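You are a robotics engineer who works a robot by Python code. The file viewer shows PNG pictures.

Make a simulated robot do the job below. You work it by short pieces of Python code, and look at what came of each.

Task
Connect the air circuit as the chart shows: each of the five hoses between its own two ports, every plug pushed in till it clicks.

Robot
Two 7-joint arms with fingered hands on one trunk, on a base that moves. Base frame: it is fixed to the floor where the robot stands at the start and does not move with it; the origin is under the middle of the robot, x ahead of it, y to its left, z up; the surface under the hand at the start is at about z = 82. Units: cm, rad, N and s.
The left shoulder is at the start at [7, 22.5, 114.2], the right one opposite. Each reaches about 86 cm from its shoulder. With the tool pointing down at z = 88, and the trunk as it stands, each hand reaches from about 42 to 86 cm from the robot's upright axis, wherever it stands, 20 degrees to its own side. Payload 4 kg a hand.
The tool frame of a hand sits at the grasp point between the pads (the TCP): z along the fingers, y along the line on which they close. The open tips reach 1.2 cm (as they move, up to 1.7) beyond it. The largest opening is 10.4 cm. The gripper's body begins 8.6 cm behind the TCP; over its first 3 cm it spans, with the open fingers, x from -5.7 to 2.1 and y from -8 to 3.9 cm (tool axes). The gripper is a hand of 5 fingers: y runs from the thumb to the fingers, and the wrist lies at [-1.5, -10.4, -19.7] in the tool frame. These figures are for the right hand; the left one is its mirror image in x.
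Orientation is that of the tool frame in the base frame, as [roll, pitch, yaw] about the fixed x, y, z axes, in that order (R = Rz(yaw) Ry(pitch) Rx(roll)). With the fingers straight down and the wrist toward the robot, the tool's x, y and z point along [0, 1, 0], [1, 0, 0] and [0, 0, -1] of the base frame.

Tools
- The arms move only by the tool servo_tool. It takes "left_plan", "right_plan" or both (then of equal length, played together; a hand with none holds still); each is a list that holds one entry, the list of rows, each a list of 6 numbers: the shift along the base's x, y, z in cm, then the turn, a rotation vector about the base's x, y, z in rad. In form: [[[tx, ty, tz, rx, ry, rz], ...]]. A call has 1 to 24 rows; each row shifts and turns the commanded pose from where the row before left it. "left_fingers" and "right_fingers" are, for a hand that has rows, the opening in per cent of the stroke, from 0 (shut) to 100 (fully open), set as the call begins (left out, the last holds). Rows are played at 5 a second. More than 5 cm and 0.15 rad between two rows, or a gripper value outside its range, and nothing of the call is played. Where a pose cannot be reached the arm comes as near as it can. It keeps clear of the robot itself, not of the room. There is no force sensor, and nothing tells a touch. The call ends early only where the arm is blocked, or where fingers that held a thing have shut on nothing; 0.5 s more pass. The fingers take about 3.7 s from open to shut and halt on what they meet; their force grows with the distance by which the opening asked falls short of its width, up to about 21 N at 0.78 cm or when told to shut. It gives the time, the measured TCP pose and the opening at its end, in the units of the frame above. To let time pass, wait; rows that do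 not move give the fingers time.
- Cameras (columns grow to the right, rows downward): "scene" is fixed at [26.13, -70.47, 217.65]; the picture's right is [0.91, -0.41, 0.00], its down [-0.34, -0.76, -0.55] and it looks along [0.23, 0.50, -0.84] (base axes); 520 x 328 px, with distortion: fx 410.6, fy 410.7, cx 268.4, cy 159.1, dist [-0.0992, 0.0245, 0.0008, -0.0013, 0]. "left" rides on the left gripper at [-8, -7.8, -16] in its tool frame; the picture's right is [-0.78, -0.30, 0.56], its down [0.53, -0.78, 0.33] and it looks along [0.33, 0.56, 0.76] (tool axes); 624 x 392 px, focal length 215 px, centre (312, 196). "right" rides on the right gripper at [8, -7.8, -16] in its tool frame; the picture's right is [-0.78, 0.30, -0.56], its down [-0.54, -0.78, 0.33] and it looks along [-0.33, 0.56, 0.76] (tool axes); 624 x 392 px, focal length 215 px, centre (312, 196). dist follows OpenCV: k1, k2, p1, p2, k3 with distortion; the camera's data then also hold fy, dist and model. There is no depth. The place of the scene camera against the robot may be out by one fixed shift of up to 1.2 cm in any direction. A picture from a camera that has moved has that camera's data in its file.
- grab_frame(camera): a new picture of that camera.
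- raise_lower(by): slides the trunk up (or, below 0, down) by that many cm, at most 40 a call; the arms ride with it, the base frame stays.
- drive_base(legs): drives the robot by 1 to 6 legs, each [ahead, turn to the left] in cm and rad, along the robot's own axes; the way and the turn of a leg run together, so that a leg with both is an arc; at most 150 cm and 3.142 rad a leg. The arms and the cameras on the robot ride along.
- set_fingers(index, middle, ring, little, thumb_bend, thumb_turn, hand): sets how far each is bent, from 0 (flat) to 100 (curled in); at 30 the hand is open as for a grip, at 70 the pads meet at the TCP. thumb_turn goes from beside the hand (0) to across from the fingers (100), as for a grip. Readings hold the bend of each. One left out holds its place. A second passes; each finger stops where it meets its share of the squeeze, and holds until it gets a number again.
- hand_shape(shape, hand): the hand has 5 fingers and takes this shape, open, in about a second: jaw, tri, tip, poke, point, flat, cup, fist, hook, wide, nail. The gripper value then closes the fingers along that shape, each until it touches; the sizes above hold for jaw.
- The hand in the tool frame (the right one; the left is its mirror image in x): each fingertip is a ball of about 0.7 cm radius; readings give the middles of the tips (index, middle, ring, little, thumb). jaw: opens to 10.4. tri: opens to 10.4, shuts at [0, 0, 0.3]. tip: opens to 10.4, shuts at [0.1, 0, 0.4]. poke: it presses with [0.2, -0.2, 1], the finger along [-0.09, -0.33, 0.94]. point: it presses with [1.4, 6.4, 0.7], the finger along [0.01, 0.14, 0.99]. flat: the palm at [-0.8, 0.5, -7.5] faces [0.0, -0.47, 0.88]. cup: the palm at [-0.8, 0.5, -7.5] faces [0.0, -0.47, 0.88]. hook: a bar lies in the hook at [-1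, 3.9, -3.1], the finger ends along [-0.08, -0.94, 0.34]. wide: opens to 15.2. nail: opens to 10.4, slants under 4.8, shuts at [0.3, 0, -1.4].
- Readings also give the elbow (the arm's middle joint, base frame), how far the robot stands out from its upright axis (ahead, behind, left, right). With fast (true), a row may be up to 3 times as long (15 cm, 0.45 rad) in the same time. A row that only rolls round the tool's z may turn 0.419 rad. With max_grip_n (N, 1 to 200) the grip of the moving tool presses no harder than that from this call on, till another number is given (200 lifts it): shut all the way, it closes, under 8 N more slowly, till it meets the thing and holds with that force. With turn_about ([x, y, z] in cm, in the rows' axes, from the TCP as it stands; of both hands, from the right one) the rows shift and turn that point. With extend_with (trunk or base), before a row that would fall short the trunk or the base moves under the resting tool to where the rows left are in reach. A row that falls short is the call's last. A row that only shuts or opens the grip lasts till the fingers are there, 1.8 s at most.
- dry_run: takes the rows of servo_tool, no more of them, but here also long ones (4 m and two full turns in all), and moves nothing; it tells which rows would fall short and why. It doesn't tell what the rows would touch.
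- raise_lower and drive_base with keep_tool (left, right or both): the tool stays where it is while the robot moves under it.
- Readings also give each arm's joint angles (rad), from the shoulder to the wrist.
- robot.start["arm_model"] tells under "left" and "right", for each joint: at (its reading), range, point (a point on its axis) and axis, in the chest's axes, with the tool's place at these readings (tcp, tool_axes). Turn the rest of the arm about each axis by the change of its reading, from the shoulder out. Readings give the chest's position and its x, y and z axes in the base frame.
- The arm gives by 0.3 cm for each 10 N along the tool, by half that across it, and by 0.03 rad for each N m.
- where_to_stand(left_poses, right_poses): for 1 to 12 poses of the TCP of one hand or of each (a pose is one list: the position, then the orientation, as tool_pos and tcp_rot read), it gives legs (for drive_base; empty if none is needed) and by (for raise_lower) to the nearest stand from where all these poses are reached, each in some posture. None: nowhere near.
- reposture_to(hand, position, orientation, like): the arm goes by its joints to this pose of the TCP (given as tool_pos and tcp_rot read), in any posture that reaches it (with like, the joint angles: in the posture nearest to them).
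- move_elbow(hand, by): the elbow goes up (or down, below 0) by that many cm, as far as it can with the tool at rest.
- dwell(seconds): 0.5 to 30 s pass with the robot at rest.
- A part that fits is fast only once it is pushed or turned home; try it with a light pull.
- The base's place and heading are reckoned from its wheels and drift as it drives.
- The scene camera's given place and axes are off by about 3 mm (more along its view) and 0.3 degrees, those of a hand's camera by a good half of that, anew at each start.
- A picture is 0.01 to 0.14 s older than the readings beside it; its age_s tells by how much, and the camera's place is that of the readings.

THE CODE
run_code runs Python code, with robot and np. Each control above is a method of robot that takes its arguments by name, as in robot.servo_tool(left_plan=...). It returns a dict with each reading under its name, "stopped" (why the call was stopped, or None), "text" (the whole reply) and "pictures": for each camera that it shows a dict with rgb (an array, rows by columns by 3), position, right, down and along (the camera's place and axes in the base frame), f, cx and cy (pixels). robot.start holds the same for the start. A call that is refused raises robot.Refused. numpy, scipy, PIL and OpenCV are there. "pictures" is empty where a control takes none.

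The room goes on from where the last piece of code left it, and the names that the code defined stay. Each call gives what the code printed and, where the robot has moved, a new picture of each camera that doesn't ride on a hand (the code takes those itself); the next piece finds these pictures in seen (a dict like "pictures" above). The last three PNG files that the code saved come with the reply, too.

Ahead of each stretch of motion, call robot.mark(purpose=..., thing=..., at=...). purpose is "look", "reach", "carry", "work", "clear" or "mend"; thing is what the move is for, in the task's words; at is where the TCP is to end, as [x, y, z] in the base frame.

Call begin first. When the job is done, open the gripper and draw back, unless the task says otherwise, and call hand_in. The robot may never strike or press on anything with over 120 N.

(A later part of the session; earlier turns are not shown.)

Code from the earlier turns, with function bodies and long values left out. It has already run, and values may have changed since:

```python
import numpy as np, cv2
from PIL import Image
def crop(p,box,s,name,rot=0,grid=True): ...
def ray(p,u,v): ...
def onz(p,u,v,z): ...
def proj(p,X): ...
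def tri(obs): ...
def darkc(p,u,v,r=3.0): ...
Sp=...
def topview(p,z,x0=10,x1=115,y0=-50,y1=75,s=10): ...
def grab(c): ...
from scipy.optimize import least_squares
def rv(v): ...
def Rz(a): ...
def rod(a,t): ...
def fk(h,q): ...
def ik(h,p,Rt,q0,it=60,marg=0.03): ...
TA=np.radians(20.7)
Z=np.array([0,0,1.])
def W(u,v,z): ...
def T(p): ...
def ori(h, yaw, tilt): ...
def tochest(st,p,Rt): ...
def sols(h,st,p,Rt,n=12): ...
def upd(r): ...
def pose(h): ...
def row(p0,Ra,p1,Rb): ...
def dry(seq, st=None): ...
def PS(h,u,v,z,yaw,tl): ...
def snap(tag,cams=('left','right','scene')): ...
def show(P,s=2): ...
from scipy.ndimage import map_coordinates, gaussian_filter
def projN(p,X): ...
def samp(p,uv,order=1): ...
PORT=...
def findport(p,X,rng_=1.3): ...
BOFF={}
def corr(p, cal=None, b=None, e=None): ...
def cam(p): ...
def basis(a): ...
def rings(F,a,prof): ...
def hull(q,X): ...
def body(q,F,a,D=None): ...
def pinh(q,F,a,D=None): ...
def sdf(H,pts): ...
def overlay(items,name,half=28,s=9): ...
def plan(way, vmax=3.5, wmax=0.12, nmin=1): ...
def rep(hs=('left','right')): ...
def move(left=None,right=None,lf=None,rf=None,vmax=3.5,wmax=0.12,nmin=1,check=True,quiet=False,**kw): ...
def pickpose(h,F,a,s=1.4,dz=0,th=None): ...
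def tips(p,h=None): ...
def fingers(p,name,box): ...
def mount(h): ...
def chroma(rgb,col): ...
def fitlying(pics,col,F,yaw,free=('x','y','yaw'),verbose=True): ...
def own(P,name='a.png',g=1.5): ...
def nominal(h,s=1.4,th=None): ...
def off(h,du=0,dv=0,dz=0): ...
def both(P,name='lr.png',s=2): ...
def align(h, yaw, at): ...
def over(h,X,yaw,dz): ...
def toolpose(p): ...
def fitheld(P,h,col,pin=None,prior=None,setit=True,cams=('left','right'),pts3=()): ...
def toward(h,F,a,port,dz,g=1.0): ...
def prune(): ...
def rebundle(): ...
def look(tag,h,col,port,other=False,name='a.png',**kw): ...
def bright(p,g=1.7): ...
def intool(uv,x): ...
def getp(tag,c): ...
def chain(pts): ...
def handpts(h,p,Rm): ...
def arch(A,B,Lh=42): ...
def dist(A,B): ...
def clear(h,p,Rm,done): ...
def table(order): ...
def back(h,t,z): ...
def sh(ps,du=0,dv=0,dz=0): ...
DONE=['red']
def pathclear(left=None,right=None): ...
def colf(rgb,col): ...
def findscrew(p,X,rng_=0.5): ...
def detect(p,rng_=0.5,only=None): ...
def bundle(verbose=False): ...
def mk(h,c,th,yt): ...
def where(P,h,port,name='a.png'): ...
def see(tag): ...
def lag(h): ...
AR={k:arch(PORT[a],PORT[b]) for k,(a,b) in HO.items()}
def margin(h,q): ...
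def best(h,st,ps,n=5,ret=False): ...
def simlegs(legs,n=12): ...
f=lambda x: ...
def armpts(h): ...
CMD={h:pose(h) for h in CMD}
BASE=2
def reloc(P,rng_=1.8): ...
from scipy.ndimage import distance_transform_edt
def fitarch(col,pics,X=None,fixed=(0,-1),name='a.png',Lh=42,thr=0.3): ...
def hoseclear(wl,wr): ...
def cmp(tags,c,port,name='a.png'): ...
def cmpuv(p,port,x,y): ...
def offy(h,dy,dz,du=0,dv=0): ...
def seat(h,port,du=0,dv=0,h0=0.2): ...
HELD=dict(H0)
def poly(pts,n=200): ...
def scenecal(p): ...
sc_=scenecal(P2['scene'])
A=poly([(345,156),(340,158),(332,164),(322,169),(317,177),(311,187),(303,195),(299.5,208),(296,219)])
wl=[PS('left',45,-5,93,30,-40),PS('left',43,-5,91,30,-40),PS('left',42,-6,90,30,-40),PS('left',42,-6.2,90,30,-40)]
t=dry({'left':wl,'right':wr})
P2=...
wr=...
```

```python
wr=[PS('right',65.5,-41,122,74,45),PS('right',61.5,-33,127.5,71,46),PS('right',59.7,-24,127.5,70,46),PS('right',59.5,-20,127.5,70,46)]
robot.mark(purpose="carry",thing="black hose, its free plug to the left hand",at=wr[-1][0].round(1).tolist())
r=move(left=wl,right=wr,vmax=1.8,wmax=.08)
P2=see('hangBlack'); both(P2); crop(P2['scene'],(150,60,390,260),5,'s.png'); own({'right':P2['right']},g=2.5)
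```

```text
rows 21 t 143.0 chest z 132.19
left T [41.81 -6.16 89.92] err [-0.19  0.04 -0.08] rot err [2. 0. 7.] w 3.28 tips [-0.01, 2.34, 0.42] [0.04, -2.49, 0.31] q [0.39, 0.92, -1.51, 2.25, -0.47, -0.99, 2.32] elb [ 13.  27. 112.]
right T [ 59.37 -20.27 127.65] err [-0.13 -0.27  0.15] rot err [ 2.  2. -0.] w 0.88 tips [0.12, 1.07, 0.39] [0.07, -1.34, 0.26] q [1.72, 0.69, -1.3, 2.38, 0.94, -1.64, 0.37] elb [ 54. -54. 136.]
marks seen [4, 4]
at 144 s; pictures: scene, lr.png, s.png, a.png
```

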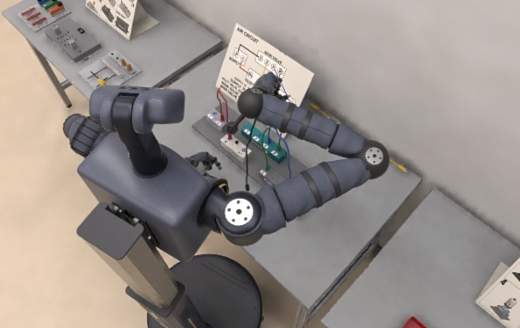

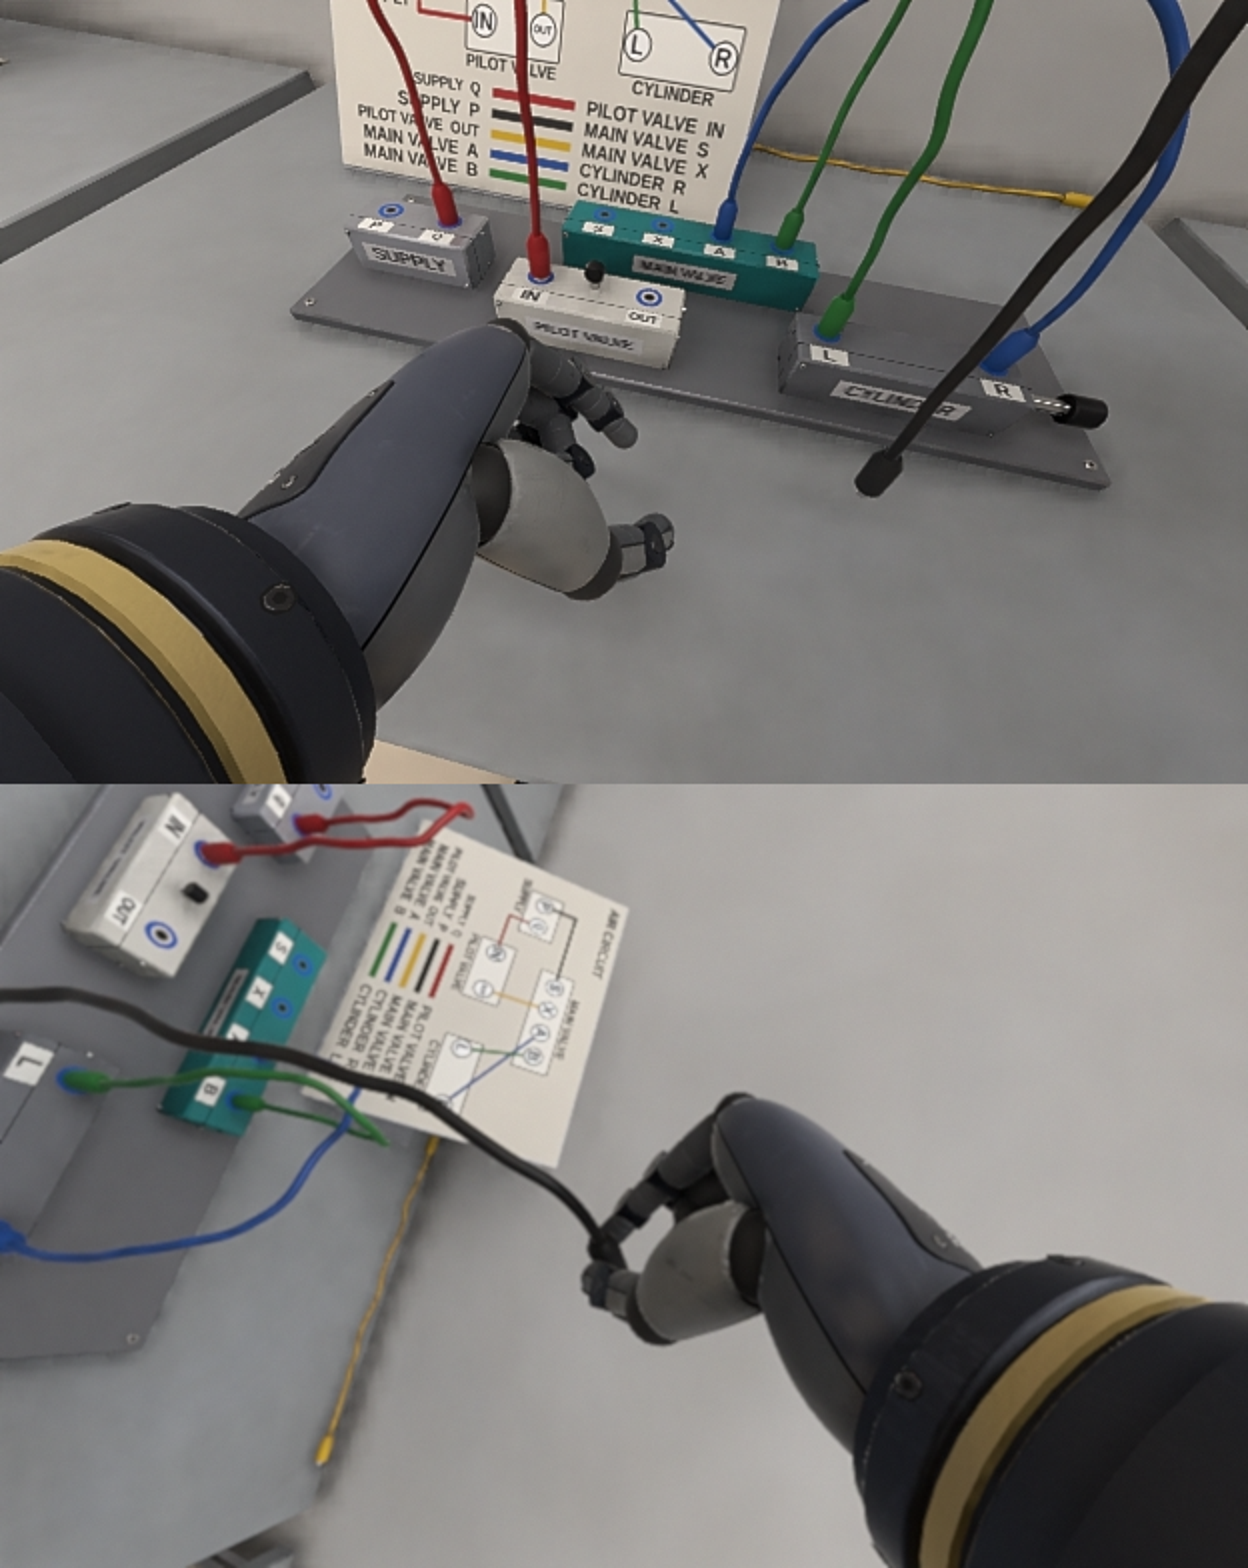

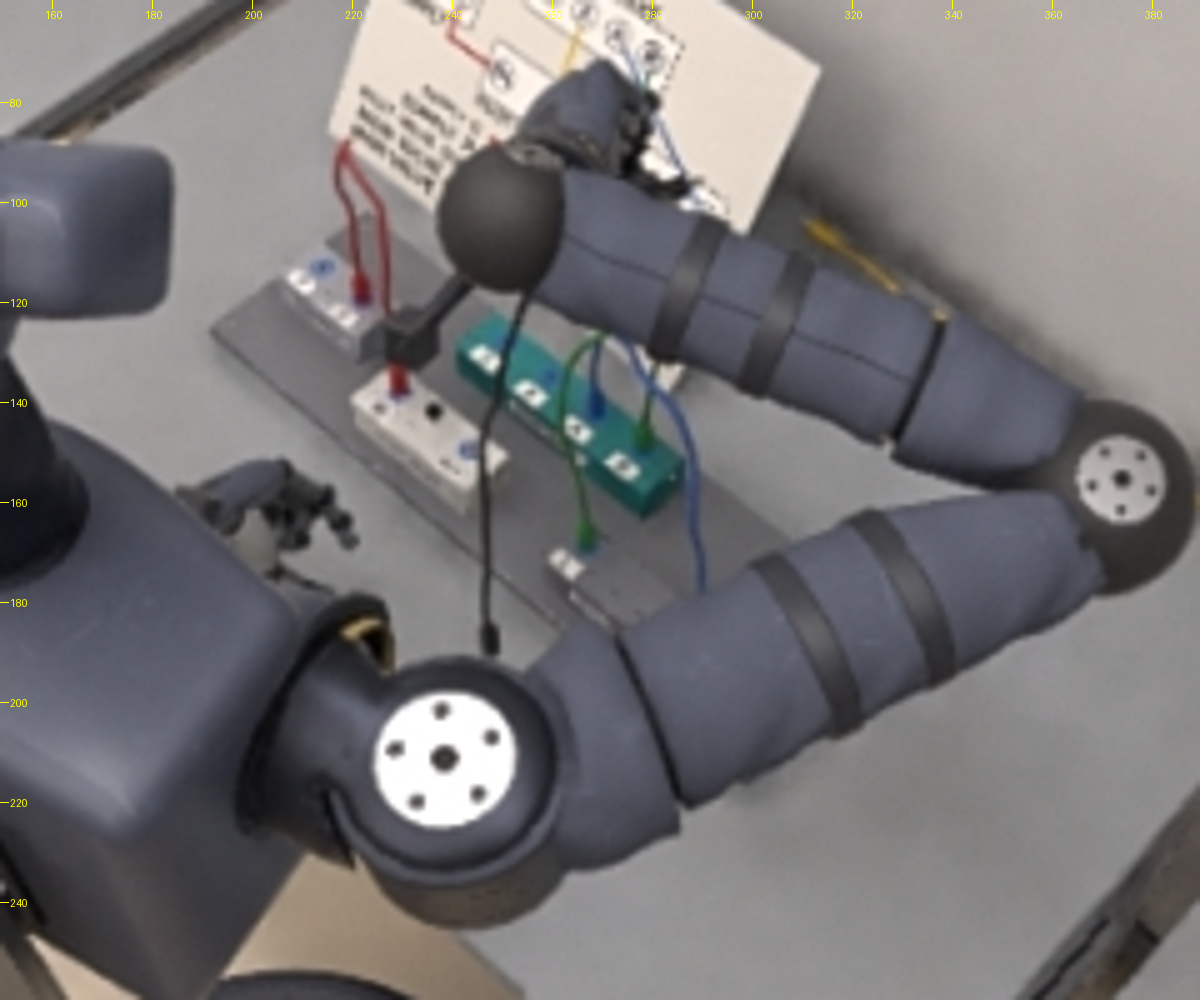

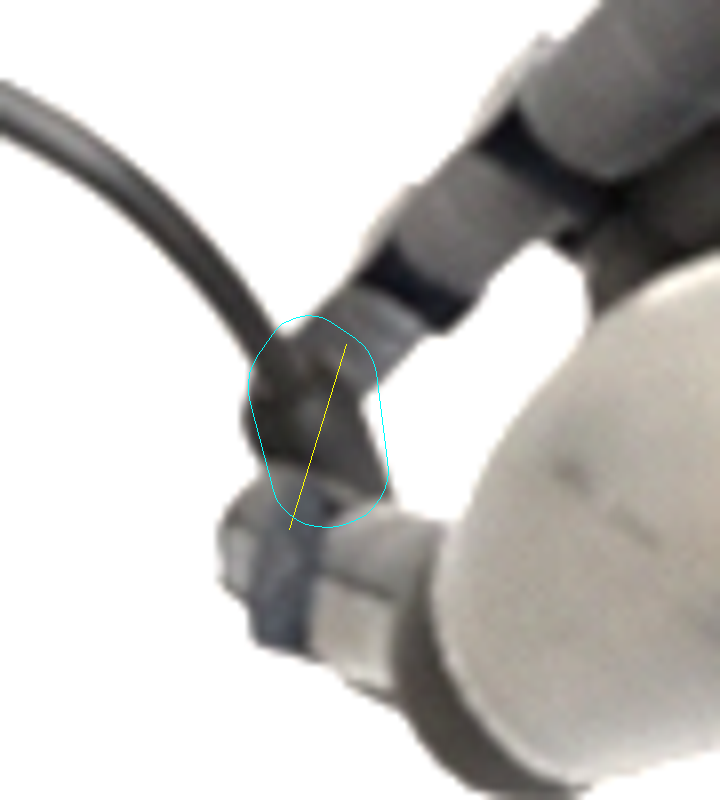

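```python
def cam(p):
    if p['cam']=='scene': return scenecal(p)
    return corr(p,b=BOFF.get(p['base']) if p['base']!=BASE else None,e=p.get('e'))
def fitfree(pics,col,C,a0=-Z,verbose=True,sig=.3):
    _,b1,b2=basis(a0); qs=[cam(p) for p in pics]
    def un(x):
        a=a0+x[3]*b1+x[4]*b2; a/=np.linalg.norm(a); return C+x[:3]+1.5*a,a
    x=np.zeros(5+len(pics))
    for soft in (2.5,1.0,0.7):
        F,a=un(x); data=[]
        for p,q in zip(pics,qs):
            H=body(q,F,a); lo=np.maximum(H.min(0)-9,0).astype(int); hi=np.minimum(H.max(0)+9,[p['rgb'].shape[1]-1,p['rgb'].shape[0]-1]).astype(int)
            ys,xs=np.mgrid[lo[1]:hi[1]+1,lo[0]:hi[0]+1]; pts=np.stack([xs.ravel(),ys.ravel()],1); d=sdf(H,pts); k=d<1+2*soft+(p['cam']!='scene'); pts=pts[k]; d=d[k]
            g=(chroma if col!='black' else colf)(p['rgb'][pts[:,1],pts[:,0]],col); bg=np.median(g[d>1.5]); fg=np.percentile(g[d<-0.5],60)
            data.append((q,pts,np.clip((g-bg)/(fg-bg),0,1)))
        def res(x):
            F,a=un(x); out=[]
            for i,(q,pts,al) in enumerate(data):
                d=np.minimum(sdf(body(q,F,a),pts),sdf(hull(q,rings(F,a,[(2,.27),(5.5,.27)])),pts))+x[5+i]
                out.append(1/(1+np.exp(np.clip(d/soft*1.7,-30,30)))-al)
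            return np.r_[np.concatenate(out),x[3:5]/sig*.15,x[5:]*1.0]
        o=least_squares(res,x,loss='soft_l1',f_scale=.3); x=o.x
    F,a=un(x)
    if verbose: print('centre',T(F-1.5*a).round(2),'lean',np.degrees(T(a)[:2]).round(1),'off',x[5:].round(2),'rms',np.sqrt((o.fun**2).mean()).round(2))
    return F,a
C,e=tri([(cam(P2['left']),439,236),(cam(P2['scene']),247.3,186.8)]); print(T(C),e)
fitfree([P2['left'],P2['scene']],'black',C)
for i in range(3):
    P3=snap('hang%d'%i,('left','scene')); P3['left']['e']=P2['left']['e']; Fh,ah=fitfree([P3['left'],P3['scene']],'black',C)
overlay([(P3['left'],Fh,ah),(P3['scene'],Fh,ah)],'a.png')
```

```text
[ 46.002 -17.871  88.798] [array([-0.24, -1.65]), array([-0.17,  0.4 ])]
centre [ 46.04 -18.01  88.73] lean [-3.1 -7.6] off [0.1  0.14] rms 0.16
centre [ 45.84 -15.77  92.51] lean [25.4 39.9] off [-1.87 -0.09] rms 0.55
centre [ 47.55 -17.74  89.4 ] lean [21.1 51.2] off [-1.13 -1.42] rms 0.41
centre [ 49.15 -18.95  87.52] lean [27.9 43.5] off [-1.96 -2.01] rms 0.4
at 149 s; pictures: a.png
```

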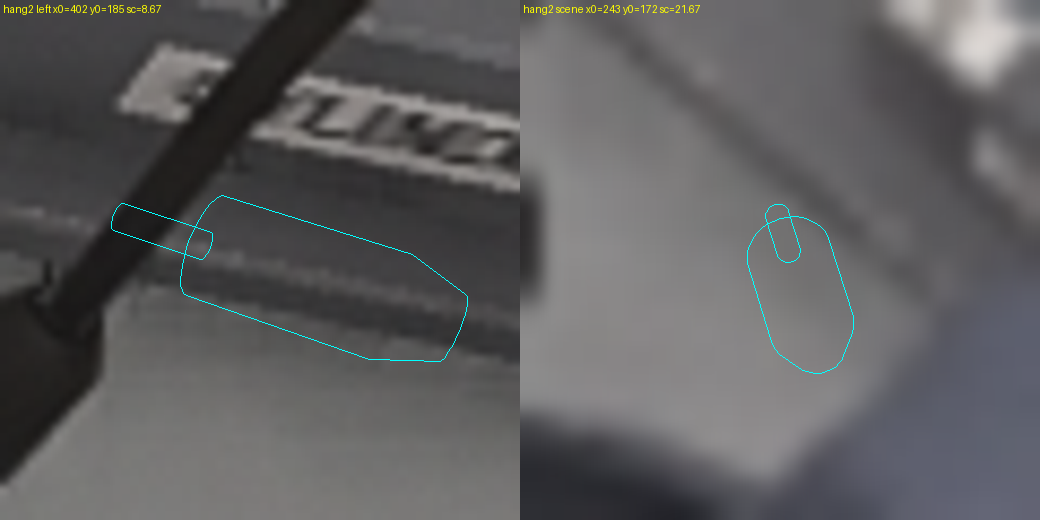

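```python
def blob(p,box=(340,190,560,340),thr=48):
    g=p['rgb'][box[1]:box[3],box[0]:box[2]].max(2)<thr; d=gaussian_filter(distance_transform_edt(g),2); w=np.clip(d-0.8*d.max(),0,None); ys,xs=np.mgrid[:d.shape[0],:d.shape[1]]
    return round((w*xs).sum()/w.sum()+box[0],1),round((w*ys).sum()/w.sum()+box[1],1)
print([blob(getp('hang%d'%i,'left')) for i in range(3)])
out=[]
for i in range(8):
    p=robot.grab_frame(camera='left')['pictures']['left']; out.append(blob(p))
print(np.array(out))
```

```text
[(np.float64(447.7), np.float64(221.8)), (np.float64(450.9), np.float64(221.0)), (np.float64(453.3), np.float64(220.9))]
[[445.6 222.6]
 [447.  222.1]
 [446.1 222.4]
 [449.6 221.8]
 [445.8 222.4]
 [448.1 222.2]
 [446.7 222.1]
 [445.9 222.5]]
at 154 s; pictures: none, as the robot has not moved
```

```python
fr=[robot.grab_frame(camera='left')['pictures']['left'] for i in range(6)]
print(np.array([blob(p,(345,222,470,300),42) for p in fr]))
im=np.hstack([p['rgb'][200:280,360:440] for p in fr]); Image.fromarray(im).resize((im.shape[1]*3,240),Image.BICUBIC).save('a.png')
```

```text
[[401.  230. ]
 [400.2 230.9]
 [400.6 230.4]
 [400.1 230.6]
 [403.5 225.3]
 [402.8 226.2]]
at 159 s; pictures: a.png
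```

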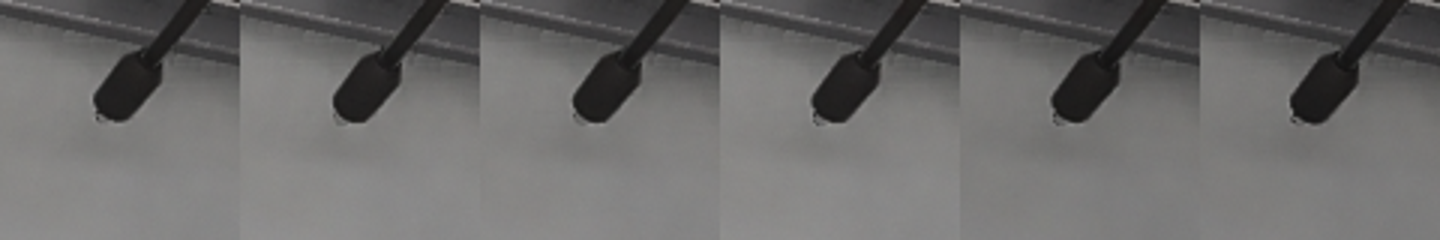

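```python
P3=see('hangRest')
C=onz(cam(P3['left']),402,229,88.3); print(T(C),projN(cam(P3['scene']),C))
Fh,ah=fitfree([P3['left'],P3['scene']],'black',C)
overlay([(bright(P3['left']),Fh,ah),(P3['scene'],Fh,ah)],'a.png')
```

```text
marks seen [6, 3]
[ 45.949 -14.383  88.3  ] [240.504 182.046]
centre [ 46.12 -14.4   88.16] lean [-2.9  0.9] off [-0.09  0.09] rms 0.11
at 163 s; pictures: a.png
```

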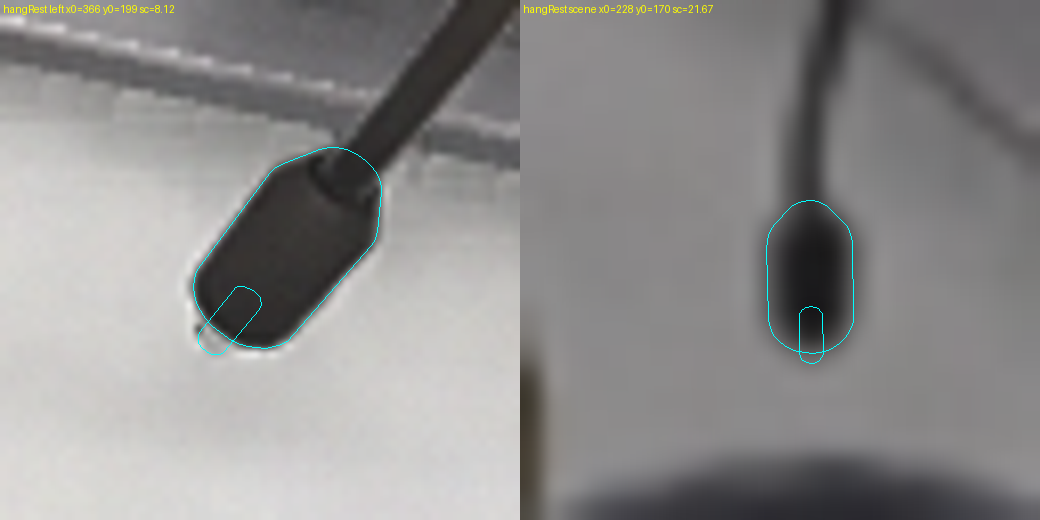

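```python
def takepose(F,a,yaw,backoff=0,th=50):
    at=nominal('left',th=th)[1]; R1=ori('left',yaw,th-90); w=R1@at; ax=np.cross(w,a); Rm=rv(ax/np.linalg.norm(ax)*np.arctan2(np.linalg.norm(ax),w@a))@R1
    d=-Rm[:,2].copy(); d[2]=0; d/=np.linalg.norm(d)
    return (F-1.5*a-Rm@np.array([-.05,-.05,.33])+backoff*d,Rm)
robot.mark(purpose="reach",thing="black hose's hanging plug",at=takepose(Fh,ah,45)[0].round(1).tolist())
print(dry({'left':[takepose(Fh,ah,45,2.5),takepose(Fh,ah,45)]}))
r=move(left=takepose(Fh,ah,45,2.3),lf=34,vmax=1.8,wmax=.08)
P4=see('preTake')
Fh,ah=fitfree([P3['left'],P4['left'],P4['scene']],'black',Fh-1.5*ah)
overlay([(bright(P3['left']),Fh,ah),(bright(P4['left']),Fh,ah),(P4['scene'],Fh,ah)],'a.png')
```

```text
every row is in reach
left fingertips at the last pose, as now bent (base frame): [[49.4, 5.1, 88.1], [44.8, 4.3, 91.8], [43.0, 4.7, 91.4], [41.9, 5.2, 91.2], [47.3, 0.7, 88.3]]
rows 5 t 164.8 chest z 132.16
left T [ 44.31 -12.41  88.36] err [-0.1   0.1  -0.03] rot err [-1. -1. -2.] w 3.44 tips [-0.02, 2.52, 0.4] [0.02, -2.57, 0.29] q [0.32, 0.55, -1.48, 2.12, -0.48, -1.4, 2.31] elb [ 17.  19. 104.]
marks seen [6, 3]
centre [ 46.32 -14.55  87.76] lean [-3.8  1.2] off [-0.18 -0.17  0.19] rms 0.11
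at 165 s; pictures: scene, a.png
```

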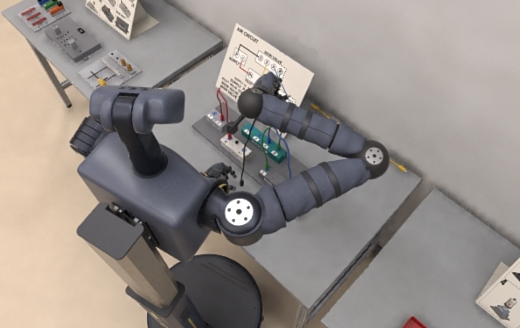

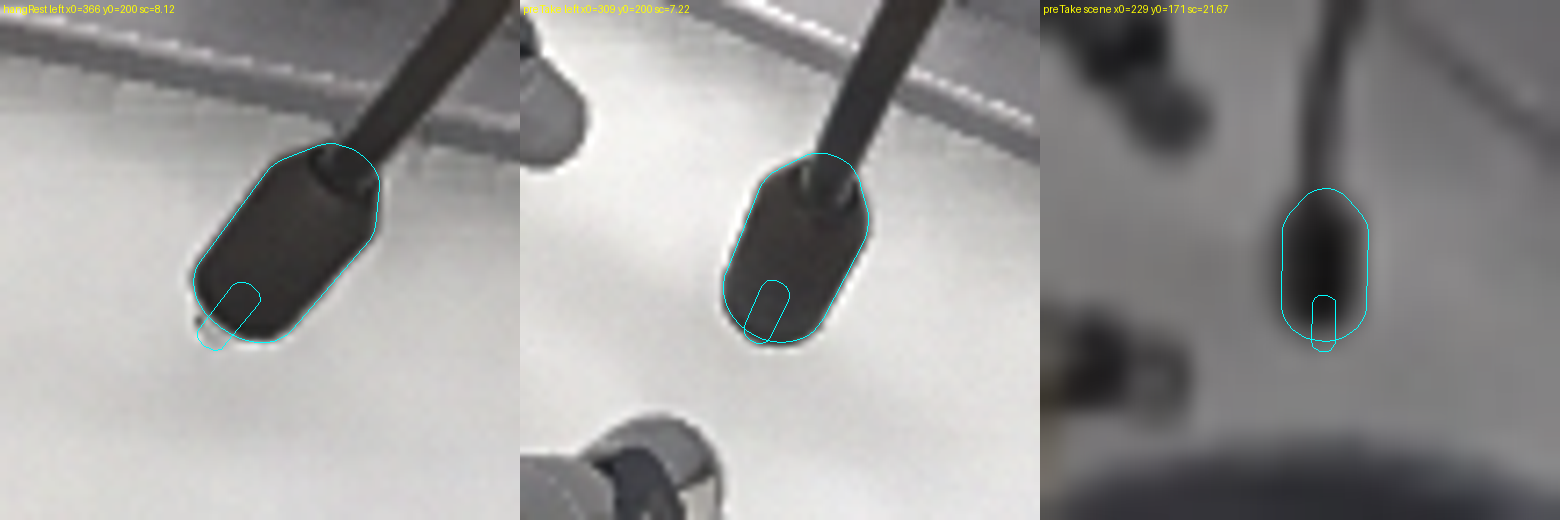

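```python
res_=[]
for i in range(2):
    P5=snap('preTake%d'%i,('left','scene')); P5['left']['e']=P4['left']['e']
    res_.append(fitfree([P5['left'],P5['scene']],'black',Fh-1.5*ah))
res_.append(fitfree([P3['left'],P5['left'],P5['scene']],'black',Fh-1.5*ah))
Fh=np.mean([x[0] for x in res_],0); ah=np.mean([x[1] for x in res_],0); ah/=np.linalg.norm(ah)
bias=CMD['left'][0]-toolpose(P4['left'])[0]; print(T(bias))
tg=takepose(Fh,ah,45); r=move(left=(tg[0]+bias,tg[1]),lf=30,vmax=1.0)
P5=snap('take',('left','scene')); P5=snap('take',('left','scene'))
HELD['left']=mk('left',[-.05,-.05,.33],50,0); own({'left':P5['left']},g=2); crop(bright(P5['scene'],1.4),(215,160,265,200),16,'s.png')
```

```text
centre [ 46.02 -14.41  88.29] lean [-2.9  1. ] off [0.09 0.13] rms 0.06
centre [ 46.03 -14.36  88.18] lean [-2.9  0.7] off [0.05 0.16] rms 0.06
centre [ 46.03 -14.36  88.23] lean [-3.   0.7] off [-0.03  0.05  0.15] rms 0.09
[ 0.162 -0.233 -0.129]
rows 4 t 172.1 chest z 132.05
left T [ 45.8  -14.28  88.31] err [-0.26  0.12 -0.03] rot err [ 3. -1. -2.] w 2.98 tips [0.02, 2.2, 0.39] [0.07, -2.33, 0.29] q [0.35, 0.48, -1.48, 2.07, -0.45, -1.42, 2.3] elb [ 19.  17. 104.]
at 173 s; pictures: scene, a.png, s.png
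```

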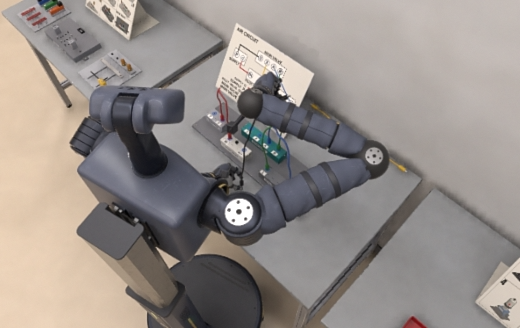

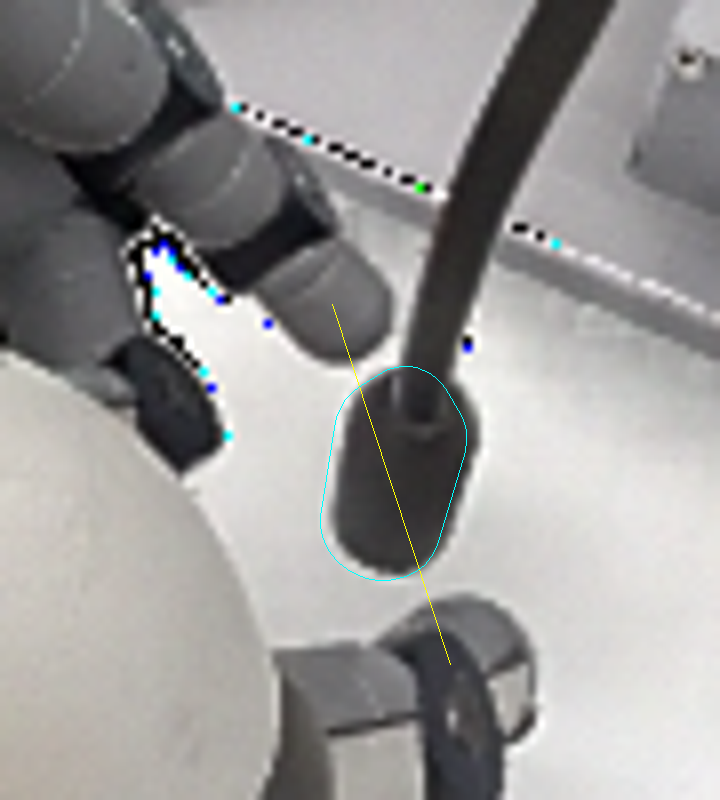

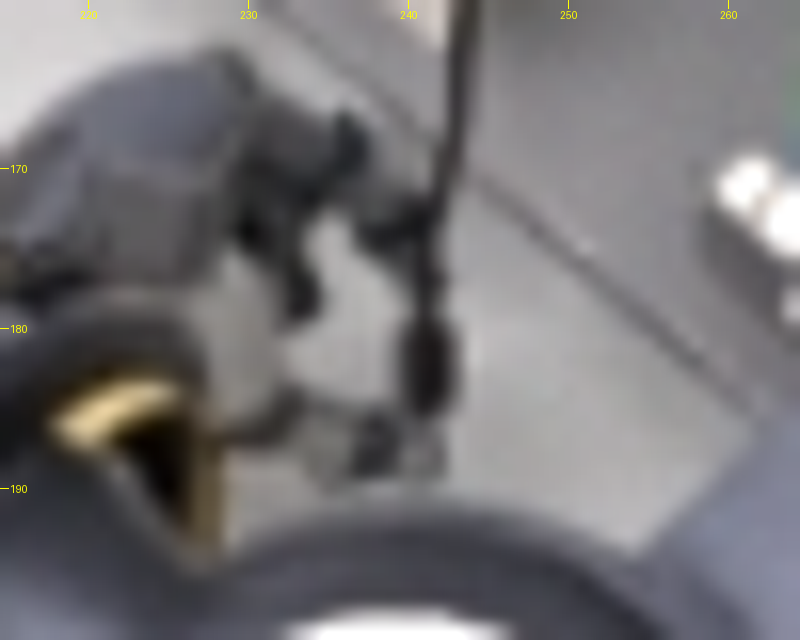

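```python
r=move(left=off('left',0.11,-0.09,0),lf=0,nmin=4)
P5=snap('took'); own(P5,g=2.0)
```

```text
rows 4 t 178.8 chest z 132.05
left T [ 46.04 -14.49  88.3 ] err [-0.13 -0.   -0.04] rot err [ 3. -1. -2.] w 0.73 tips [-0.16, 0.84, 0.4] [0.01, -1.36, 0.24] q [0.35, 0.47, -1.48, 2.06, -0.45, -1.42, 2.3] elb [ 19.  17. 104.]
at 179 s; pictures: scene, a.png
```

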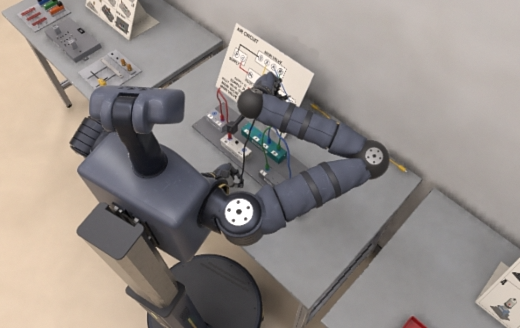

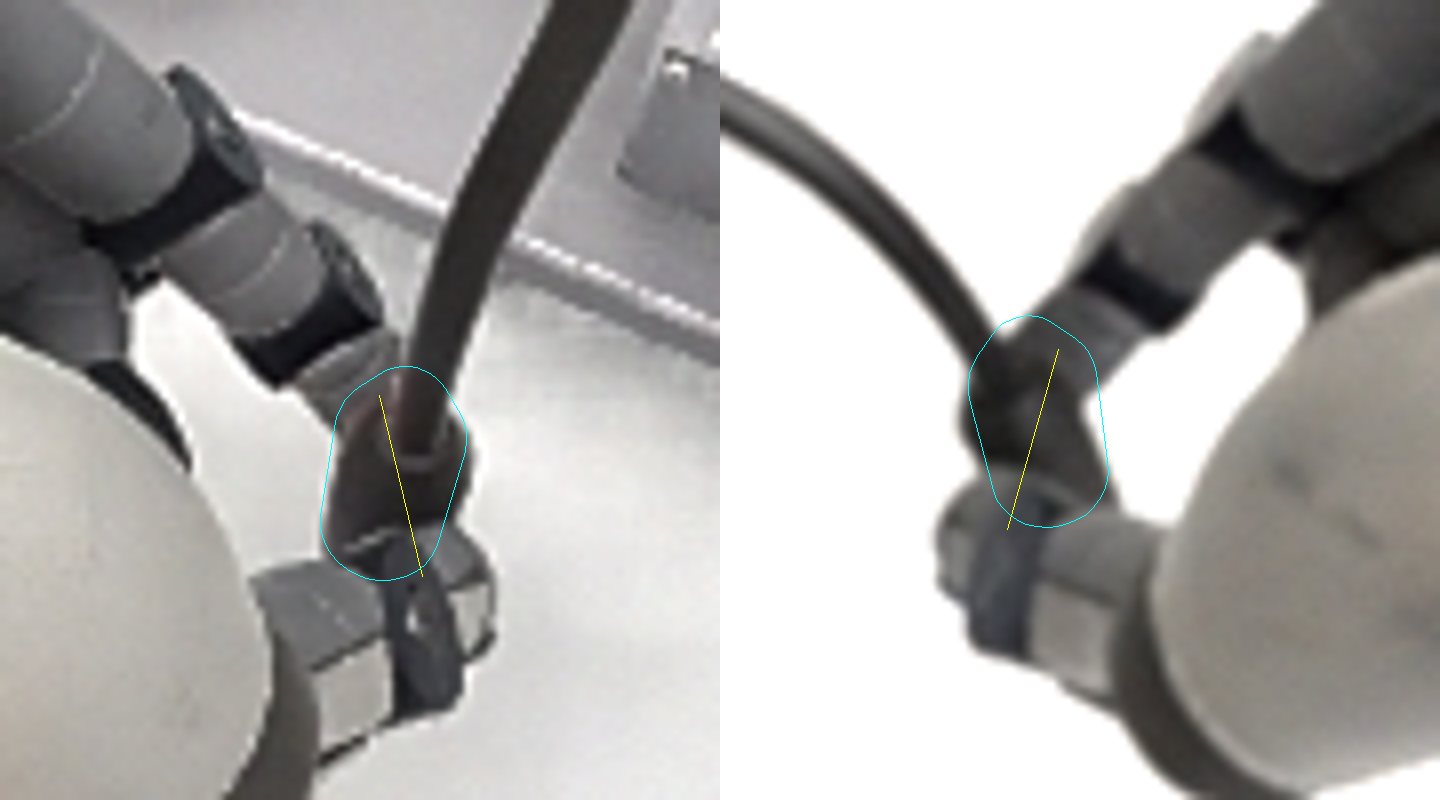

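```python
wl=[PS('left',44.5,-4,91,35,-40),PS('left',45.5,9,95,18,-40),PS('left',49,18.5,97,3,-40)]
wr=[PS('right',55,-14,118,45,15),PS('right',51,-8,107,12,-20),PS('right',50,-3,97,-15,-42)]
c=pathclear(wl,wr); t=dry({'left':wl,'right':wr}); print(t)
if c>1 and t.startswith('every'):
    robot.mark(purpose="carry",thing="black hose",at=(PORT['S']+[0,0,4]).round(1).tolist())
    r=move(left=wl,right=wr,vmax=3,wmax=.11)
    P1=see('carryBlack'); both(P1)
    HELD['left']=mk('left',[-.05,-.22,.33],50,1); HELD['right']=mk('right',[.15,-.15,.33],43,0)
    ims=[]
    it=[]
    for h in ('left','right'):
        tp,tR=toolpose(P1[h]); it+=[(bright(P1[c],2.2),tp+tR@HELD[h][0],tR@HELD[h][1]) for c in ('left','right')]
    overlay(it,'a.png')
```

```text
clearance {'left': array([9. , 9.2]), 'right': array([8.5, 4.2])} hand-hand 18.0
every row is in reach
left fingertips at the last pose, as now bent (base frame): [[40.3, 34.7, 96.9], [37.3, 38.5, 100.9], [36.4, 39.9, 100.4], [35.9, 41.1, 99.9], [38.1, 34.0, 96.9]]
right fingertips at the last pose, as now bent (base frame): [[48.9, 15.3, 96.8], [48.0, 10.4, 100.9], [48.1, 8.6, 100.2], [48.0, 7.5, 99.7], [46.5, 15.0, 96.9]]
rows 21 t 183.8 chest z 131.95
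left T [48.94 18.68 97.09] err [-0.06  0.18  0.09] rot err [-1.  7. -2.] w 0.71 tips [-0.1, 0.83, 0.38] [-0.12, -1.38, 0.25] q [1.81, 1.21, -2.58, 1.7, 0.16, 0.37, 2.03] elb [ 16.  34. 133.]
right T [49.84 -3.08 97.2 ] err [-0.16 -0.08  0.2 ] rot err [ 1.  2. -1.] w 0.83 tips [0.21, 0.94, 0.37] [-0.01, -1.45, 0.32] q [0.71, 0.28, -1.54, 2.04, -0.21, -1.59, 2.38] elb [ 46. -44. 107.]
marks seen [2, 3]
at 184 s; pictures: scene, lr.png, a.png
```

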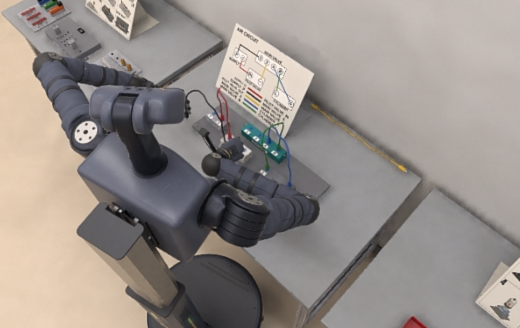

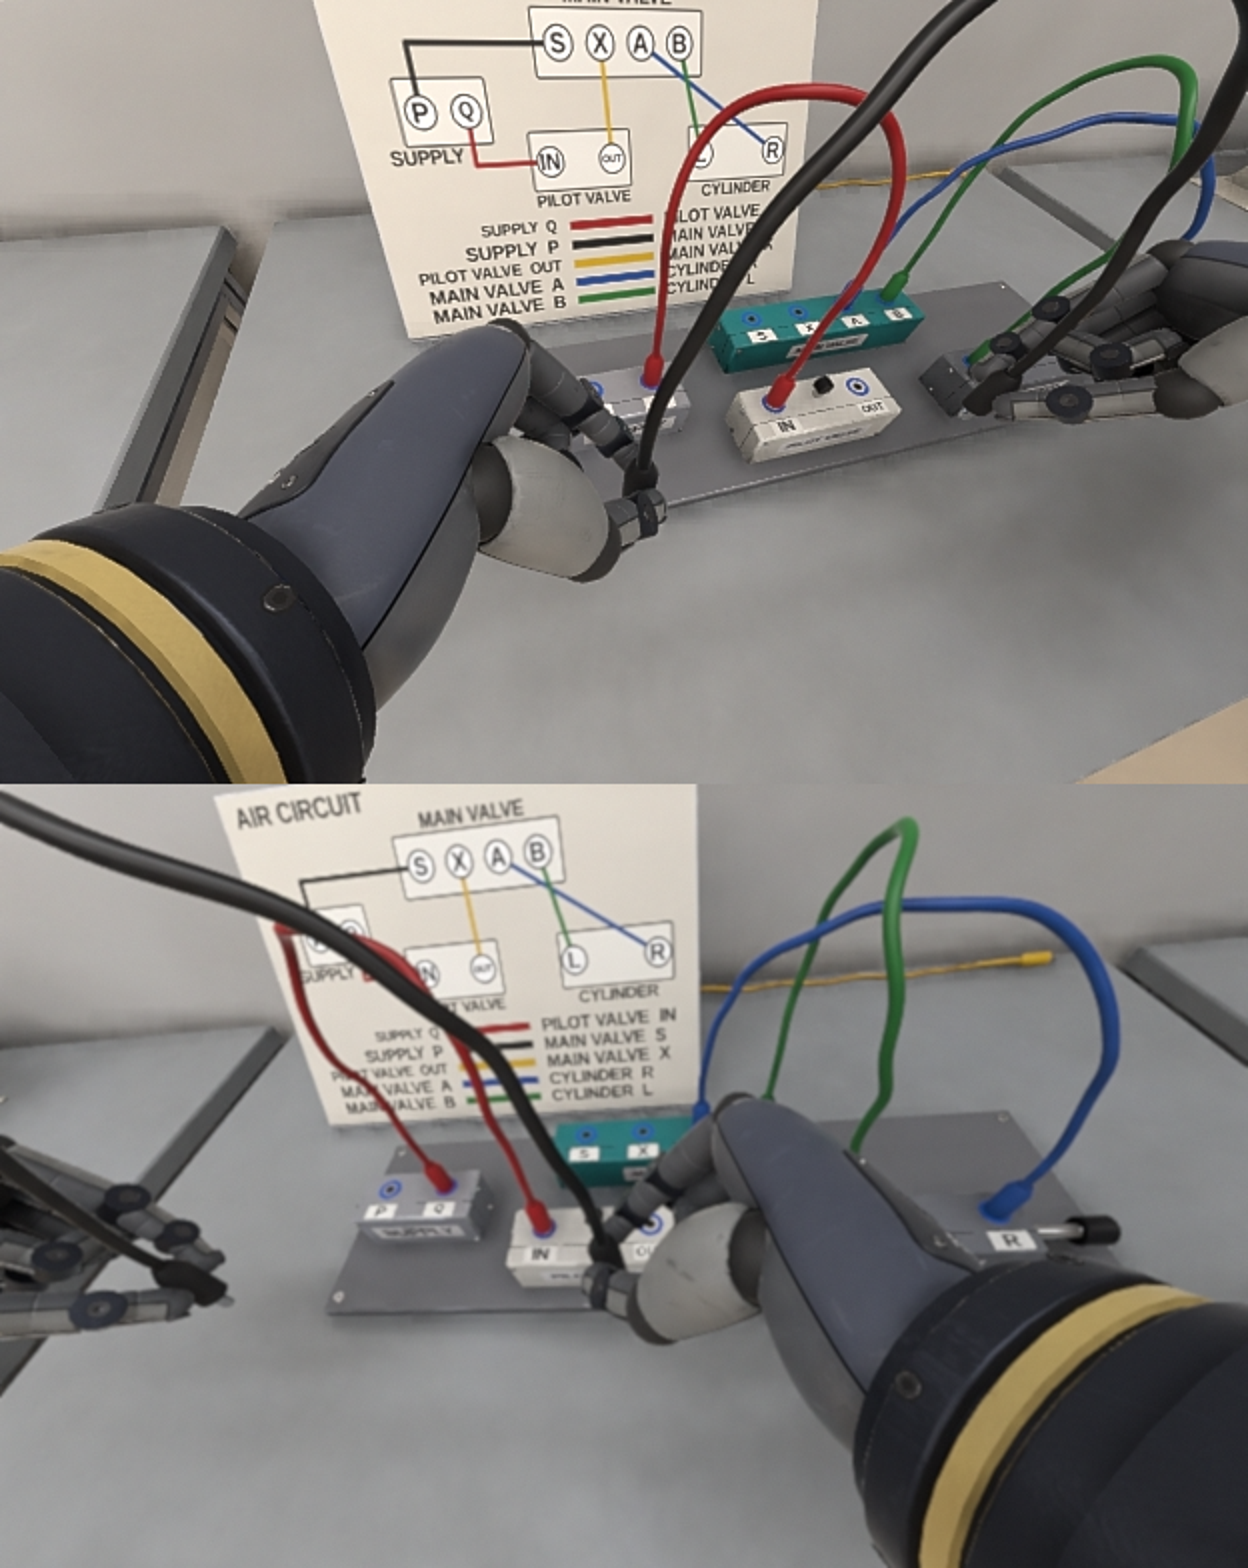

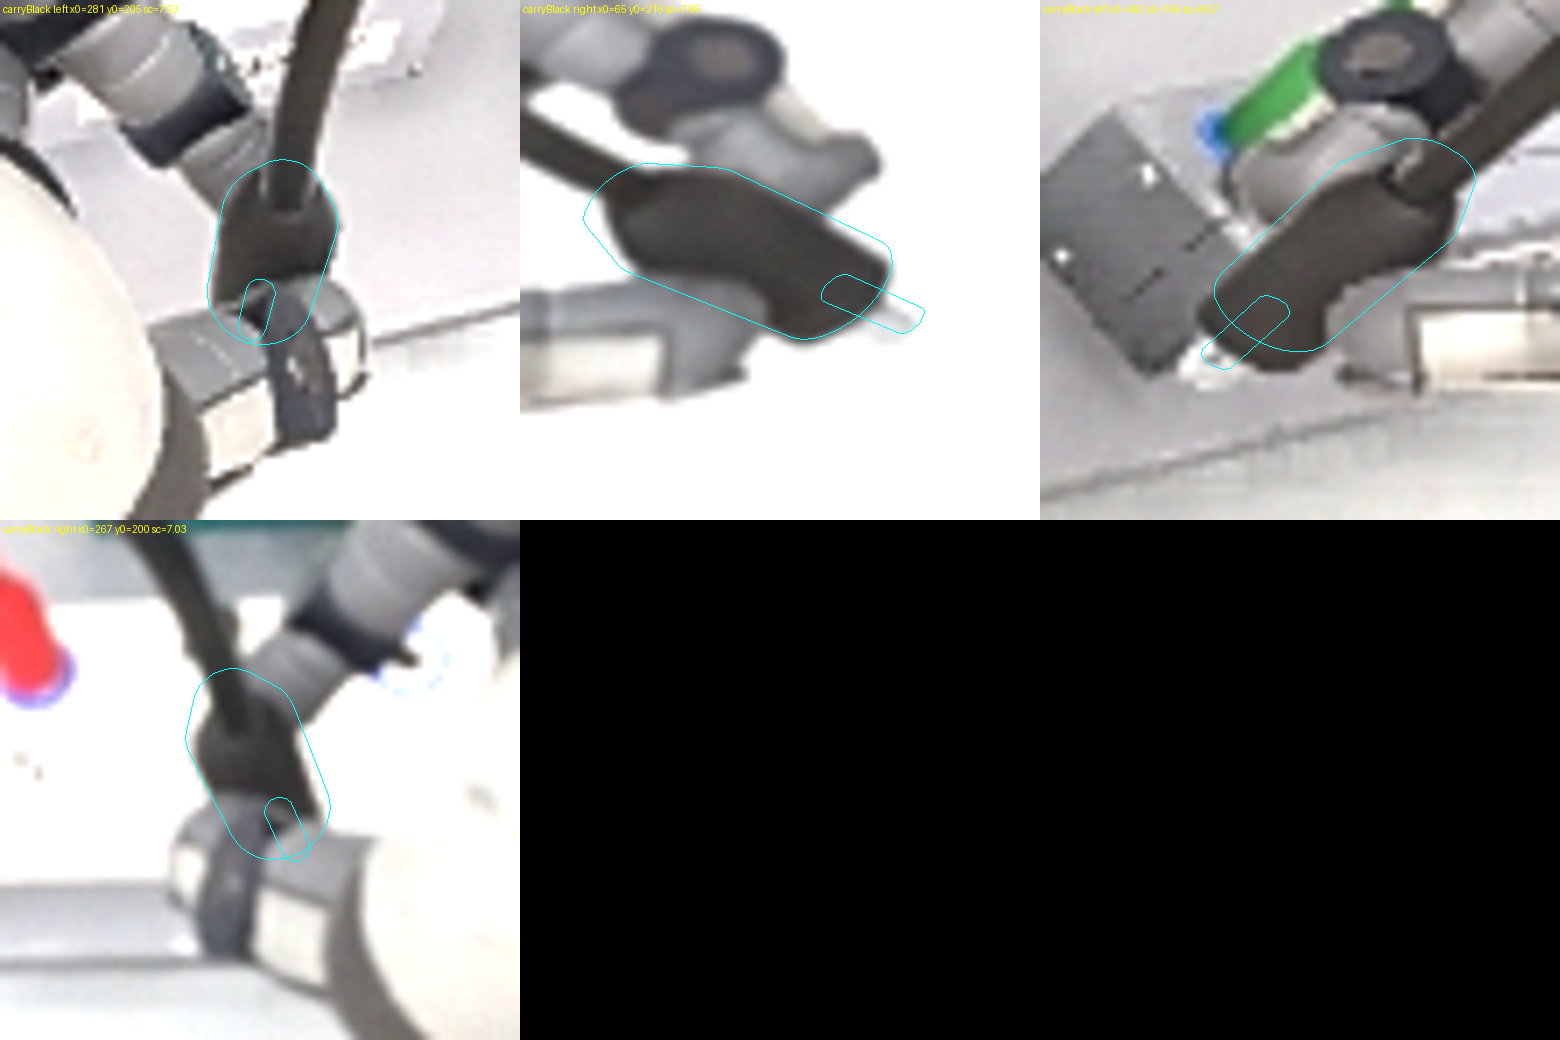

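```python
FL,aL=fitheld(P1,'left','black',pin={'right':(65+(900-520)/7.65-.5,218+330/7.65-.5)})
FR,aR=fitheld(P1,'right','black',pin={'left':(463+(1200-1040)/8.67-.5,165+372/8.67-.5)})
overlay([(bright(P1['left'],1.8),FL,aL),(bright(P1['right'],1.5),FL,aL),(bright(P1['left'],1.8),FR,aR),(bright(P1['right'],1.5),FR,aR)],'a.png')
for y in (-40,-35,-30,-25,-20,-15): print(y,[tuple(map(float,clear('right',*over('right','S',y,dz),DONE))) for dz in (-1.5,1.3,5)])
```

```text
left in tool: centre [-0.   -0.23  0.42] theta 49.6 ytilt -3.6 | tip [48.46 18.42 94.13] lean deg [-4.   0.3] off [-0.02  0.11] rms 0.17
right in tool: centre [-0.06 -0.25  0.59] theta 47.7 ytilt -3.2 | tip [49.55 -2.68 94.06] lean deg [-3.2  0.7] off [-0.11 -0.17] rms 0.18
-40 [(3.0, -0.1), (4.5, 1.4), (6.9, 2.7)]
-35 [(2.6, 0.4), (4.0, 1.7), (6.6, 2.1)]
-30 [(2.0, 0.8), (3.6, 1.1), (6.3, 1.5)]
-25 [(1.4, 0.2), (3.2, 0.5), (6.0, 0.7)]
-20 [(0.9, -0.2), (2.9, -0.1), (5.9, 0.1)]
-15 [(0.5, -0.7), (2.7, -0.8), (5.7, -0.2)]
at 184 s; pictures: a.png
```

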